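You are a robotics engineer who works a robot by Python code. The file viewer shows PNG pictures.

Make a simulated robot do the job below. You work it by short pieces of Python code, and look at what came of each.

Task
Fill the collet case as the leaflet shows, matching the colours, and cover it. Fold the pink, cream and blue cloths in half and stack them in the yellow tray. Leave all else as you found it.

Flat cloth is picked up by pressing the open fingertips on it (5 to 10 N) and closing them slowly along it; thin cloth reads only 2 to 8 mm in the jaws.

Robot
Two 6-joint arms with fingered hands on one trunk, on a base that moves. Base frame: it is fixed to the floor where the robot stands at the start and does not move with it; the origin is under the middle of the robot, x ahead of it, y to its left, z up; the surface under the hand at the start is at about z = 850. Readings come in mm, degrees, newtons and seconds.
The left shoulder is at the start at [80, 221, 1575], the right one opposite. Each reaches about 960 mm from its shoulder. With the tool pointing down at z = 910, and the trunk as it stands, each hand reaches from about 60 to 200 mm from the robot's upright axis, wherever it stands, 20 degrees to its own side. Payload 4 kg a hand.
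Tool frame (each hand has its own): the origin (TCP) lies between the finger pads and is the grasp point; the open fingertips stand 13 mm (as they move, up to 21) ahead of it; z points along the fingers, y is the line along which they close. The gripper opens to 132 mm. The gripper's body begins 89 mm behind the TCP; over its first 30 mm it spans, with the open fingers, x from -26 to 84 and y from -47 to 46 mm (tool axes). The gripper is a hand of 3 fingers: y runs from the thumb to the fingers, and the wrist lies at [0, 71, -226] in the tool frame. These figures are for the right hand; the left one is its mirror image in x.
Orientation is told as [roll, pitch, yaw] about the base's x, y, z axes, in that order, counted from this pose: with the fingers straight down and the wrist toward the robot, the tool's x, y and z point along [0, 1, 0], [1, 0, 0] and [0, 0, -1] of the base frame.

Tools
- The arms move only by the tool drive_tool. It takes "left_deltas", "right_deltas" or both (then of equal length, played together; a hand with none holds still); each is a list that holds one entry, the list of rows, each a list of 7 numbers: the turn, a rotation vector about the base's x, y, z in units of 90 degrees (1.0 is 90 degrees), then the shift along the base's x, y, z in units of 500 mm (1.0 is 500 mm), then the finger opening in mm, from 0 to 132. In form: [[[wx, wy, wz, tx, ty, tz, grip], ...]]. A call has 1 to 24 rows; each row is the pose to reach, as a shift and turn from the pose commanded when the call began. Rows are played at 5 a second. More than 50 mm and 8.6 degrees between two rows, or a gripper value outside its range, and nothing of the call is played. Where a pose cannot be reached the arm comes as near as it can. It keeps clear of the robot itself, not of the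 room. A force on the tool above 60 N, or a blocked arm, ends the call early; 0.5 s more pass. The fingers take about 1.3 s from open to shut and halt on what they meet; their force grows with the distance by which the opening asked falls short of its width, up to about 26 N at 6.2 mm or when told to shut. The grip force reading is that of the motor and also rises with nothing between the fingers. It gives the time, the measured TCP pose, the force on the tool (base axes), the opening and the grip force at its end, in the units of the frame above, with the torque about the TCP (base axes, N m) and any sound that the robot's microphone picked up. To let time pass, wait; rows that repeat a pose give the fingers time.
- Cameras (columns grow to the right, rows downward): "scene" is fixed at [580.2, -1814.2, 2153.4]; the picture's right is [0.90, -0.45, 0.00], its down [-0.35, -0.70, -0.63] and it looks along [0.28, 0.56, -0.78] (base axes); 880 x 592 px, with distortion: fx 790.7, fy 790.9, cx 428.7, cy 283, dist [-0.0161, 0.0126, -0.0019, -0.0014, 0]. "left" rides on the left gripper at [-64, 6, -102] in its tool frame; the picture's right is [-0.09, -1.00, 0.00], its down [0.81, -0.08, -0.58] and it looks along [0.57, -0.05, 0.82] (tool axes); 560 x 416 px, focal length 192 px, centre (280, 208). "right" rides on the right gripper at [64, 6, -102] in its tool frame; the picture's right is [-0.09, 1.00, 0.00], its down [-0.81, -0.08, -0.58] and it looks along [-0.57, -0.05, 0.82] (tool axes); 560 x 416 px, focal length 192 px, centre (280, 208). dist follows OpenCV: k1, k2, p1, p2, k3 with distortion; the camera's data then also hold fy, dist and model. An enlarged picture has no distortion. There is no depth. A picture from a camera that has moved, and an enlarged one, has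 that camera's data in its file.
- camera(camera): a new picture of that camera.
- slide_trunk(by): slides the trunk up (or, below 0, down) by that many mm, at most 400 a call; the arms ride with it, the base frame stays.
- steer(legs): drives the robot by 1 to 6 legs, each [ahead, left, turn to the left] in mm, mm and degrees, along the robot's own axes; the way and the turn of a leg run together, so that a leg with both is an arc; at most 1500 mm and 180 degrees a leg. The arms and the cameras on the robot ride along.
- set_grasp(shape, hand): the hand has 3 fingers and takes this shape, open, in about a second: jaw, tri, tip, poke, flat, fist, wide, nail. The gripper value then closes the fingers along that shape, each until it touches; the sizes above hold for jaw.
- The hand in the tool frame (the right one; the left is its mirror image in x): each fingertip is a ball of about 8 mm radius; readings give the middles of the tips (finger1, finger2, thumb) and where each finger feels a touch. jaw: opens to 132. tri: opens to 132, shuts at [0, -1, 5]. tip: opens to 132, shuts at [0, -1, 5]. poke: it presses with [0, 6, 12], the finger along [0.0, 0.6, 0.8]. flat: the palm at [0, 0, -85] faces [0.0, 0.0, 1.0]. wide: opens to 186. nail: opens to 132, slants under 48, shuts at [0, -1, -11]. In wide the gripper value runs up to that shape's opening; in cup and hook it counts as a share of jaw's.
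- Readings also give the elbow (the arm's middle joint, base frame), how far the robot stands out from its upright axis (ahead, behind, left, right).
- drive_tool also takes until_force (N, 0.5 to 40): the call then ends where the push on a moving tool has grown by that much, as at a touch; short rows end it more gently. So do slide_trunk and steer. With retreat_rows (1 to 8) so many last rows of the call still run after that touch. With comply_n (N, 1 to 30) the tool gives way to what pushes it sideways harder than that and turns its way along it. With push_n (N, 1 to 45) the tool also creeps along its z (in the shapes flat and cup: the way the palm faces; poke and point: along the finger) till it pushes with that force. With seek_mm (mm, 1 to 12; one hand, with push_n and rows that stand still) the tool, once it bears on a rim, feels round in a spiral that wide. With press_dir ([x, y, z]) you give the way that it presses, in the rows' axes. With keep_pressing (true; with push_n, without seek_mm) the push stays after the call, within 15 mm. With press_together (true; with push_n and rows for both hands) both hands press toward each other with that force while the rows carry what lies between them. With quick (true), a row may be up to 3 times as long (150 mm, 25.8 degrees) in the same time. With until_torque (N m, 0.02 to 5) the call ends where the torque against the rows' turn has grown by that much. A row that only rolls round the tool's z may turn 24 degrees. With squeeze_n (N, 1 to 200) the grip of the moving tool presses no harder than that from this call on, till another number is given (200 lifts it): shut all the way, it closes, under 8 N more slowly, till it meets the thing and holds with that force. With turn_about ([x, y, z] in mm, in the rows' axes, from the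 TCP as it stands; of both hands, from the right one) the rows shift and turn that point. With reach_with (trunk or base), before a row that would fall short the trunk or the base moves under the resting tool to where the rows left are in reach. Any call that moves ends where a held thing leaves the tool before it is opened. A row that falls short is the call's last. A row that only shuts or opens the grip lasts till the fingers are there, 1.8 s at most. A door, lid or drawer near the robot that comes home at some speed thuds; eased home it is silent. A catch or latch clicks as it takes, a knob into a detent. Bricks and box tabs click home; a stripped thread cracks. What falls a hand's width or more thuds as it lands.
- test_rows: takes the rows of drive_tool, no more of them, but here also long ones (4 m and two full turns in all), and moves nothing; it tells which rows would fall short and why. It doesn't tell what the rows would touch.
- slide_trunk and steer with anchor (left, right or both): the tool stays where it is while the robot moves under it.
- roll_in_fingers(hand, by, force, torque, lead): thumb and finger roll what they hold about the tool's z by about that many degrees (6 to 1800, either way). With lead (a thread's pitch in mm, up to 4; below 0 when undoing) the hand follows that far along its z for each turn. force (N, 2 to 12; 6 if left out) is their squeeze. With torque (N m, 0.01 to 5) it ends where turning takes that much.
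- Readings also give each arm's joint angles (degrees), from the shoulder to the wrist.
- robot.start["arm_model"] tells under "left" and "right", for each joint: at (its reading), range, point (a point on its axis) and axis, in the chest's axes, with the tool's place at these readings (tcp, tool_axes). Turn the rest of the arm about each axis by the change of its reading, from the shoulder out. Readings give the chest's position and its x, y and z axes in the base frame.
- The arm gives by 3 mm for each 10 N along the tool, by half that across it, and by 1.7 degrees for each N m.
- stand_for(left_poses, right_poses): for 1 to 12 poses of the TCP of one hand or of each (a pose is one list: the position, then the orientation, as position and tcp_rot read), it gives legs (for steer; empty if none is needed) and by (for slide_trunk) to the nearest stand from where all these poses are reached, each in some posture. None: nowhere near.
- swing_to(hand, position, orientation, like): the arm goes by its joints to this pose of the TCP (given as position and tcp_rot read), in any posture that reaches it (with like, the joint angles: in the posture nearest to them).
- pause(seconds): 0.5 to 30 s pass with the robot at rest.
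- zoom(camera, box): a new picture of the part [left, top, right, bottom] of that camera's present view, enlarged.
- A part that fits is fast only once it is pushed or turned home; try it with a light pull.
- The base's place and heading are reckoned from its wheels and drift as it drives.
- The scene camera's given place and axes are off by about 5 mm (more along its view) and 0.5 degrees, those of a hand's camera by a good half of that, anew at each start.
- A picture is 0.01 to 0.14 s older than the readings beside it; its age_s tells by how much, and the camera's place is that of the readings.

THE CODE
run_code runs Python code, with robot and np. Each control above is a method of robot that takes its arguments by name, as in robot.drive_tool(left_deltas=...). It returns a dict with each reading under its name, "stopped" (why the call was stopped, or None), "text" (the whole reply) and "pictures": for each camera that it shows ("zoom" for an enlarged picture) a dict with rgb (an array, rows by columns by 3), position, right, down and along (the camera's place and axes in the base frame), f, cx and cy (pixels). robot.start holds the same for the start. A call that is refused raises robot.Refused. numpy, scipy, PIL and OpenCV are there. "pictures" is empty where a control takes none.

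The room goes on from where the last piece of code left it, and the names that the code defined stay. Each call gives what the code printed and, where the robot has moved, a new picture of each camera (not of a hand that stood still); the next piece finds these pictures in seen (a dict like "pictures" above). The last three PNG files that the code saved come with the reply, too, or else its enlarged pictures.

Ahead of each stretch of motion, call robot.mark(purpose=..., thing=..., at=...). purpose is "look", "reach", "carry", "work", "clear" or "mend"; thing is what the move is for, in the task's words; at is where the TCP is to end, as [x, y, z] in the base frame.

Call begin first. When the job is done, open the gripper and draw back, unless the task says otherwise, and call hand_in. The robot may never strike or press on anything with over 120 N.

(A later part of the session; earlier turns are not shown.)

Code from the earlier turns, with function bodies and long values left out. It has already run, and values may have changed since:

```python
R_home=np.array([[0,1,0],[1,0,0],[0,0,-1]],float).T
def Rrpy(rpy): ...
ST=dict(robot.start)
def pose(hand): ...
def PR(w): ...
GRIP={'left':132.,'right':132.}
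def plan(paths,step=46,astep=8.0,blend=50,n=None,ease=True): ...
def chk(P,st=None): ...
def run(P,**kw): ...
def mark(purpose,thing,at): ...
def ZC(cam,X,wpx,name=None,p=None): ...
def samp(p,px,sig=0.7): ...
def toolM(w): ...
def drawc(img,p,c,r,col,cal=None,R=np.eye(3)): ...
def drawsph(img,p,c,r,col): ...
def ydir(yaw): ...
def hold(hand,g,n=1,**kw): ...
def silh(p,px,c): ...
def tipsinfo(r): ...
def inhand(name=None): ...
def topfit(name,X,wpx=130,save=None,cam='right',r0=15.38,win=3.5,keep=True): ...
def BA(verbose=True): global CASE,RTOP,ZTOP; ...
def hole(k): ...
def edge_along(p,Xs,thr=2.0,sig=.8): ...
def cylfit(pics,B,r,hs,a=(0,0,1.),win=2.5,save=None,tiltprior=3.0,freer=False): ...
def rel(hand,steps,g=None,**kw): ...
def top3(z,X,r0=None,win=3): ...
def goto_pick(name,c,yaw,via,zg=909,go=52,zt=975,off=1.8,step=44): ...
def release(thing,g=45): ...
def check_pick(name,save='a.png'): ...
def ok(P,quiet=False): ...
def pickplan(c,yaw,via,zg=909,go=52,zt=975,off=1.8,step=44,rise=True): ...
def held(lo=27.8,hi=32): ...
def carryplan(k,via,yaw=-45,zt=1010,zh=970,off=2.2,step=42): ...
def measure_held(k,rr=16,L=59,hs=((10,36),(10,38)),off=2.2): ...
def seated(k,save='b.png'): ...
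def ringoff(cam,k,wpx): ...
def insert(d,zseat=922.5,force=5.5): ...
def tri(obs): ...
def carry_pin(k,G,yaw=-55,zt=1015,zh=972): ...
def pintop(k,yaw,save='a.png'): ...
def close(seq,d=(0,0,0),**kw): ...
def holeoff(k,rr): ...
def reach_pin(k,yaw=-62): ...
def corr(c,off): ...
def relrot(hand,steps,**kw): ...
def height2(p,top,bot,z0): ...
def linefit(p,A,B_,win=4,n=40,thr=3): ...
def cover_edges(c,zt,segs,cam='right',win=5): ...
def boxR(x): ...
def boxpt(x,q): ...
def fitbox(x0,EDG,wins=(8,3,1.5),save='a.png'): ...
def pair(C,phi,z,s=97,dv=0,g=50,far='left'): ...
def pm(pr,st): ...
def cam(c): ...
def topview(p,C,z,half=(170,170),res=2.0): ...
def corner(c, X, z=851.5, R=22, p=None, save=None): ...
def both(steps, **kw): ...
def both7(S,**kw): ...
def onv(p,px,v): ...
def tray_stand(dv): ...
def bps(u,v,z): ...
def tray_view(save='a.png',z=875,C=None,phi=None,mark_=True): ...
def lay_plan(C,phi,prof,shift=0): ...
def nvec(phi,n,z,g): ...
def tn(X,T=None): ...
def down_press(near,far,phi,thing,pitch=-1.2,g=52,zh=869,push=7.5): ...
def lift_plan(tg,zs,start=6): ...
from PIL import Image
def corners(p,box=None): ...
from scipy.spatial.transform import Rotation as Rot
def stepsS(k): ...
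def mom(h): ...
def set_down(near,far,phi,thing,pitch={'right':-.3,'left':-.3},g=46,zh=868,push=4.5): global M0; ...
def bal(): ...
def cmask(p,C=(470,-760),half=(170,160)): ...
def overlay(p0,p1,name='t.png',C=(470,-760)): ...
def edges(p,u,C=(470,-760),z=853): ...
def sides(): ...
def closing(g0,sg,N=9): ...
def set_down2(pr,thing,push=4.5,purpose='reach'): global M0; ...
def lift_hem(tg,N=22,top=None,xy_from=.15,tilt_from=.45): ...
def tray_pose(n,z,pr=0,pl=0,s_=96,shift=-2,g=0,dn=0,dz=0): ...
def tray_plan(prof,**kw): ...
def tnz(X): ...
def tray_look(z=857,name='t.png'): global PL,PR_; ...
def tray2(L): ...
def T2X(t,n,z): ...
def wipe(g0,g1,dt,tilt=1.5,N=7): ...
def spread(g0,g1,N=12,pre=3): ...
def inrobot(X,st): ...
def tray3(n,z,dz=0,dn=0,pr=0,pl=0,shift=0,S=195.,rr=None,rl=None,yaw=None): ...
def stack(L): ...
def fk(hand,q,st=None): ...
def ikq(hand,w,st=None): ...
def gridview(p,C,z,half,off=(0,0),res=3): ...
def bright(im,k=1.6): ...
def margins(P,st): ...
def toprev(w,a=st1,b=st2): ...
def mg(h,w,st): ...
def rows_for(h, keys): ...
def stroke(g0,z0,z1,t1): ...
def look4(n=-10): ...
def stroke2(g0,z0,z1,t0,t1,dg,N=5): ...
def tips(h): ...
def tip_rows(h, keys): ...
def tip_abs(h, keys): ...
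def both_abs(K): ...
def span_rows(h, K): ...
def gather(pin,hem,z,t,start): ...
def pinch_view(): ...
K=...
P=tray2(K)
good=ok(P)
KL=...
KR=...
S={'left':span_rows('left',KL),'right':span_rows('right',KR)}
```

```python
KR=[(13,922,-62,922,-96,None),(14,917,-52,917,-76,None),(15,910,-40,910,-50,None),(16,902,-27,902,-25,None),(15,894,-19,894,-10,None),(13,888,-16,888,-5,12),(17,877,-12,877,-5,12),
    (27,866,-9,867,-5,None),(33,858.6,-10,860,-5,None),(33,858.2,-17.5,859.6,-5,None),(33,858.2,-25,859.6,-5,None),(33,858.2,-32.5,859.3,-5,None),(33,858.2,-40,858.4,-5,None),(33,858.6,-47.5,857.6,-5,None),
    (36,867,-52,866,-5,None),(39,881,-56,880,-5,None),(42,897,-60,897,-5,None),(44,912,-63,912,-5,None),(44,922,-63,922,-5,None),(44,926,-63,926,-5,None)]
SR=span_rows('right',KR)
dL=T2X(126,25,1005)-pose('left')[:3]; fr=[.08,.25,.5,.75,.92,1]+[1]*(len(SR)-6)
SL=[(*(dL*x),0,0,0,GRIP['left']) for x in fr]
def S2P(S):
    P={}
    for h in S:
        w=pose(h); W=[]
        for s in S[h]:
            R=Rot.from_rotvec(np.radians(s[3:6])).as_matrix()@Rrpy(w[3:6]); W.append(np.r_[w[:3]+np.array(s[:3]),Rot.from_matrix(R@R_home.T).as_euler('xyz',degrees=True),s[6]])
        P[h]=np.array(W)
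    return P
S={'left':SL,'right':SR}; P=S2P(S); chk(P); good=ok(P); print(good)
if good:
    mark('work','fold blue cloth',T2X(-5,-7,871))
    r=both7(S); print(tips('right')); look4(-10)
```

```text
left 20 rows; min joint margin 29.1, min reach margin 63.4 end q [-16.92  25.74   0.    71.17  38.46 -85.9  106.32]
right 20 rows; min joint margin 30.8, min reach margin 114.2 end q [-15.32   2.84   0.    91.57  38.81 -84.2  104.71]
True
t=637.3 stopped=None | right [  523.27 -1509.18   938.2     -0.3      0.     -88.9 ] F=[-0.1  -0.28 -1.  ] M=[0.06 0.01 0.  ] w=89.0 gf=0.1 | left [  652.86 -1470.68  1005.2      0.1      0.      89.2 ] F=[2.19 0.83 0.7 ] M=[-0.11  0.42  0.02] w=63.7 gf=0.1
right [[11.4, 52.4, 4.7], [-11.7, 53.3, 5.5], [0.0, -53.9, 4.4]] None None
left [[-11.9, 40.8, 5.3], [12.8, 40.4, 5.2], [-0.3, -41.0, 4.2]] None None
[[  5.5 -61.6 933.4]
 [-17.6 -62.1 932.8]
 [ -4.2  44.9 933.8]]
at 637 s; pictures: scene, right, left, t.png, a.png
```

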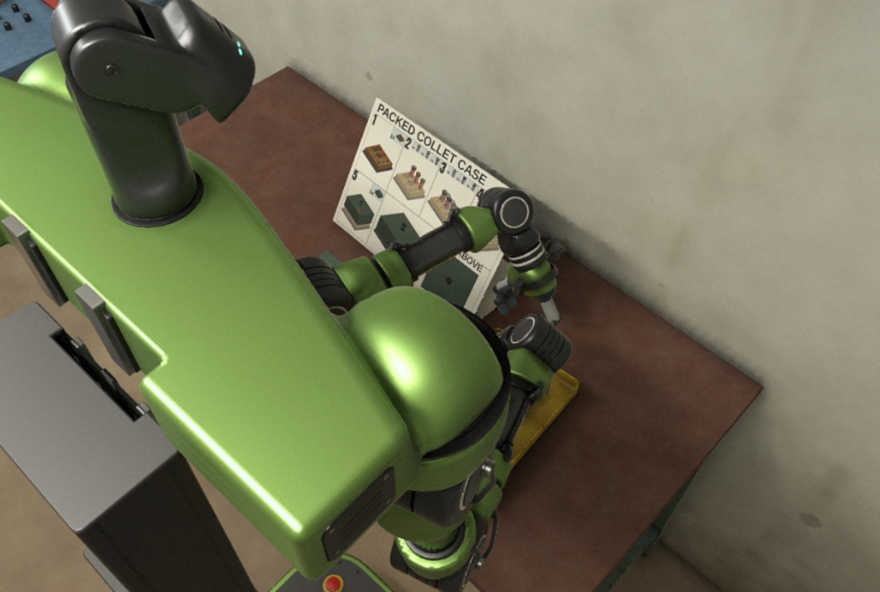

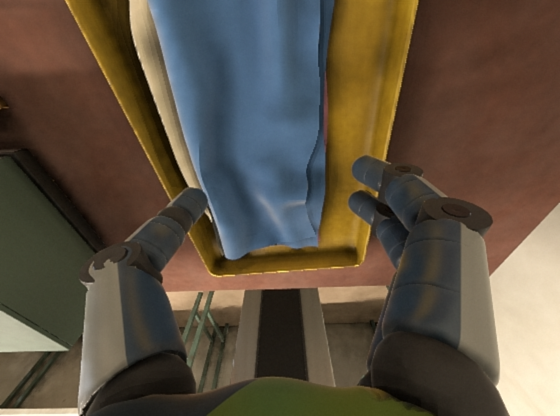

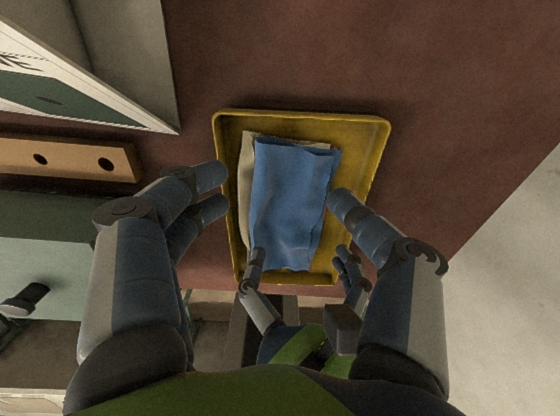

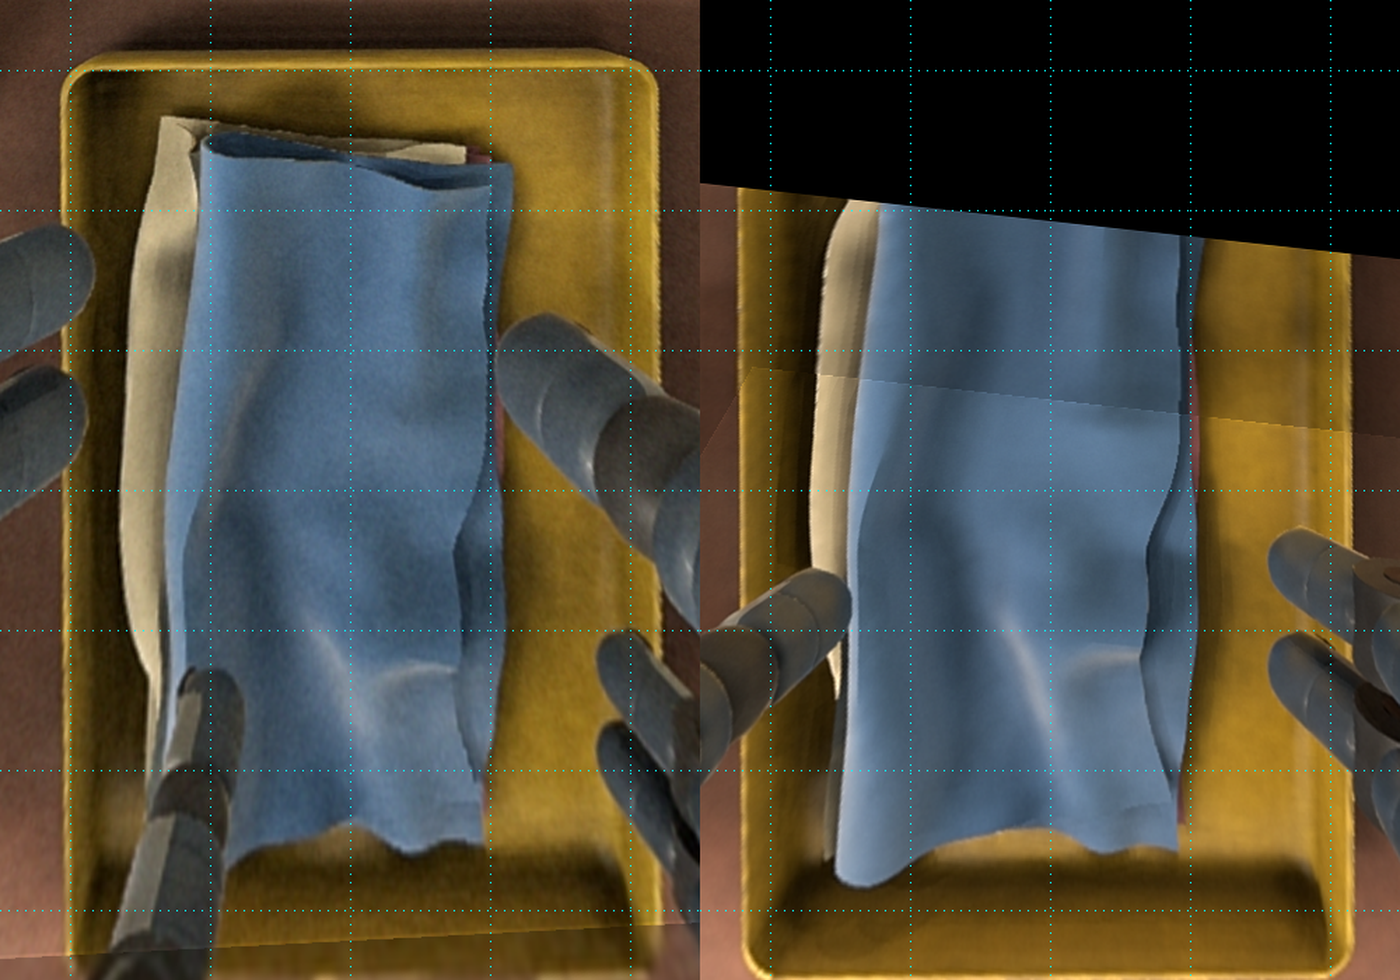

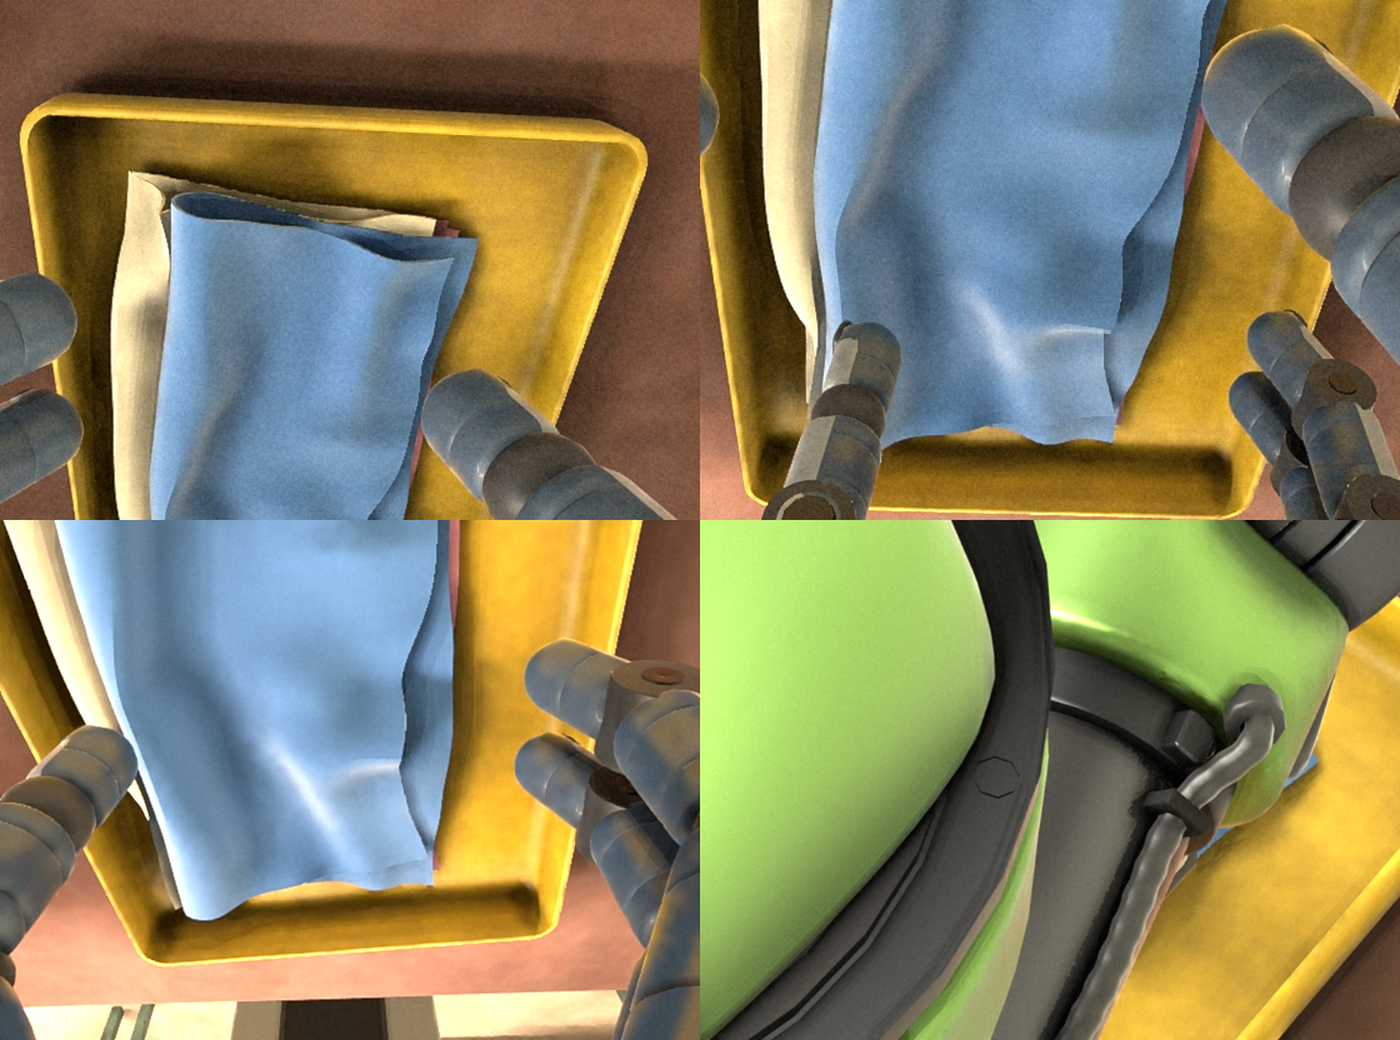

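```python
tl=np.array([400,-1330,1075,0,0,65,90.]); tr=np.array([370,-1680,1040,0,0,-55,90.])
wl=pose('left'); wr=pose('right')
P=plan({'left':[np.r_[wl[:2]+[-15,25],1060,0,0,87,70],tl],'right':[np.r_[wr[:2]+[-25,-25],995,0,0,-84,89],tr]})
chk(P); good=ok(P); print(good)
if good:
    mark('clear','cloths in yellow tray',tr); r=run(P)
    ims=[]
    for c in ('left','right'):
        p=ZC(c,T2X(0,10,865),230); ims.append(bright(p['rgb'],1.6))
    Image.fromarray(np.hstack(ims)).save('a.png')
    p=ZC('scene',(520,-1350,880),420); Image.fromarray(bright(p['rgb'],1.2)).save('c.png')
```

```text
left 9 rows; min joint margin -10.3, min reach margin 109.6 end q [  -3.88   -9.23    0.    127.63   46.85 -125.34   93.88]
right 9 rows; min joint margin -19.6, min reach margin 182.0 end q [  10.55  -14.78    0.    126.26   40.03 -134.65   68.33]
['left hand would fall short: row 6, 7, 8, 9 (row 6: joint 5 at its end (1 is at the shoulder); short by 10.0 mm and 1.0 degrees; no clear posture reaches the last pose from here; it does with the base 71.0 mm ahead and 71.0 to the left; it does with the tool turned by [9.0, -12.0, 0.0] degrees about the base axes; with reach_with the robot looks for a place from which the rows are in reach)', 'right hand would fall short: row 6, 7, 8, 9 (row 6: joint 5 at its end (1 is at the shoulder); short by 23.0 mm and 3.0 degrees; no clear posture reaches the last pose from here; it does with the base 0.0 mm ahead and -200.0 to the left; it does with the tool turned by [5.0, -30.0, 0.0] degrees about the base axes; with reach_with the robot looks for a place from which the rows are in reach)']
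False
at 637 s; pictures: scene
```

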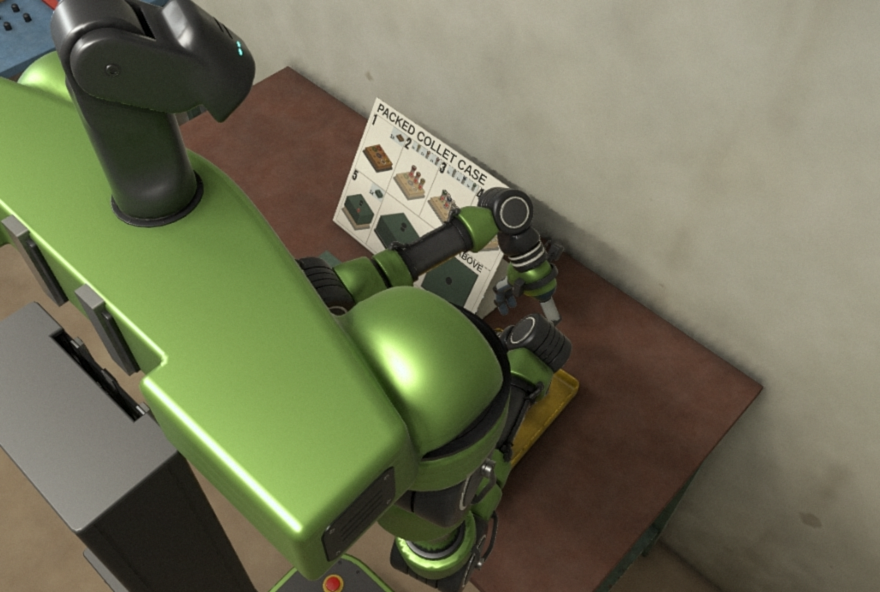

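```python
tl=np.array([450,-1340,1070,-15,0,85,80.]); tr=np.array([420,-1670,1030,16,0,-85,89.])
P=plan({'left':[np.r_[wl[:2]+[-15,22],1050,-2,0,88,70],tl],'right':[np.r_[wr[:2]+[-20,-25],985,3,0,-88,89],tr]})
chk(P); good=ok(P); print(good)
if good:
    mark('clear','cloths in yellow tray',tr); r=run(P)
    ims=[]
    for c in ('left','right'):
        p=ZC(c,T2X(-20,10,865),260); ims.append(bright(p['rgb'],1.6))
    Image.fromarray(np.hstack(ims)).save('a.png')
    p=ZC('scene',(520,-1350,880),420); Image.fromarray(bright(p['rgb'],1.2)).save('c.png')
```

```text
left 8 rows; min joint margin 15.7, min reach margin 112.5 end q [ -3.93 -15.09   0.   130.49  41.07 -99.27  95.48]
right 8 rows; min joint margin 12.7, min reach margin 184.6 end q [  14.45  -22.68    0.    129.01   43.85 -102.33   77.05]
True
t=639.4 stopped=None | left [  449.77 -1339.93  1070.7    -15.1     -0.1     84.9 ] F=[1.4  0.68 1.3 ] M=[-0.06  0.32  0.  ] w=80.2 gf=0.0 | right [  419.76 -1670.05  1030.3     16.2      0.2    -84.8 ] F=[0.3  1.48 0.  ] M=[-0.21  0.06 -0.06] w=88.6 gf=0.0
at 639 s; pictures: scene, right, left, a.png, c.png
```

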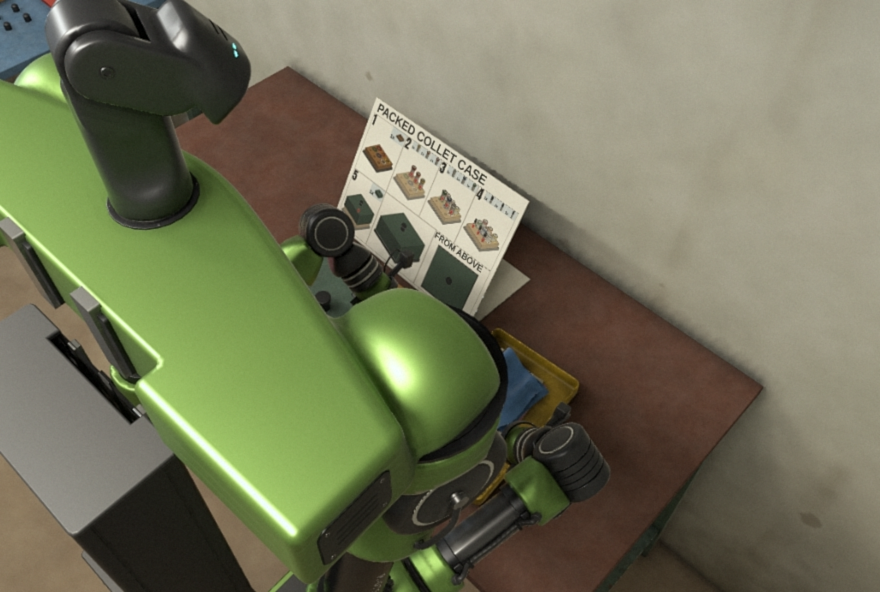

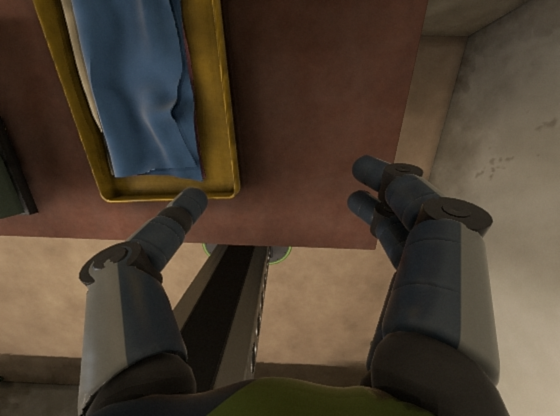

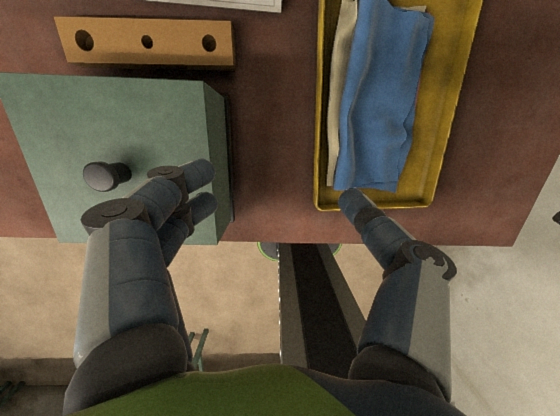

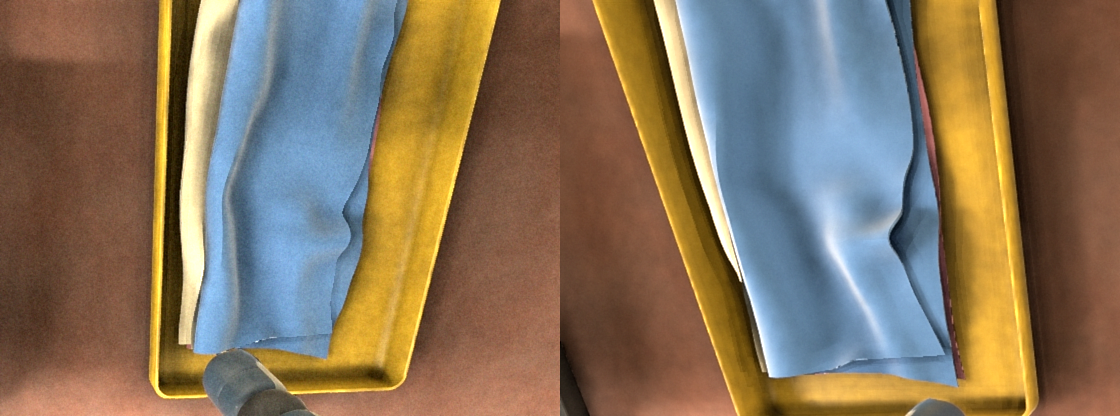

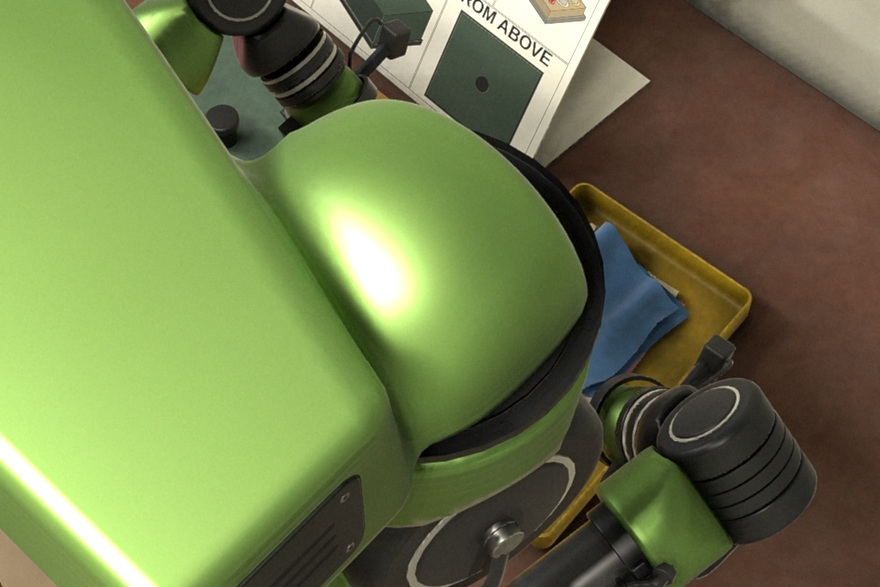

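Request:
hand_in()

```text
Handed in.
```

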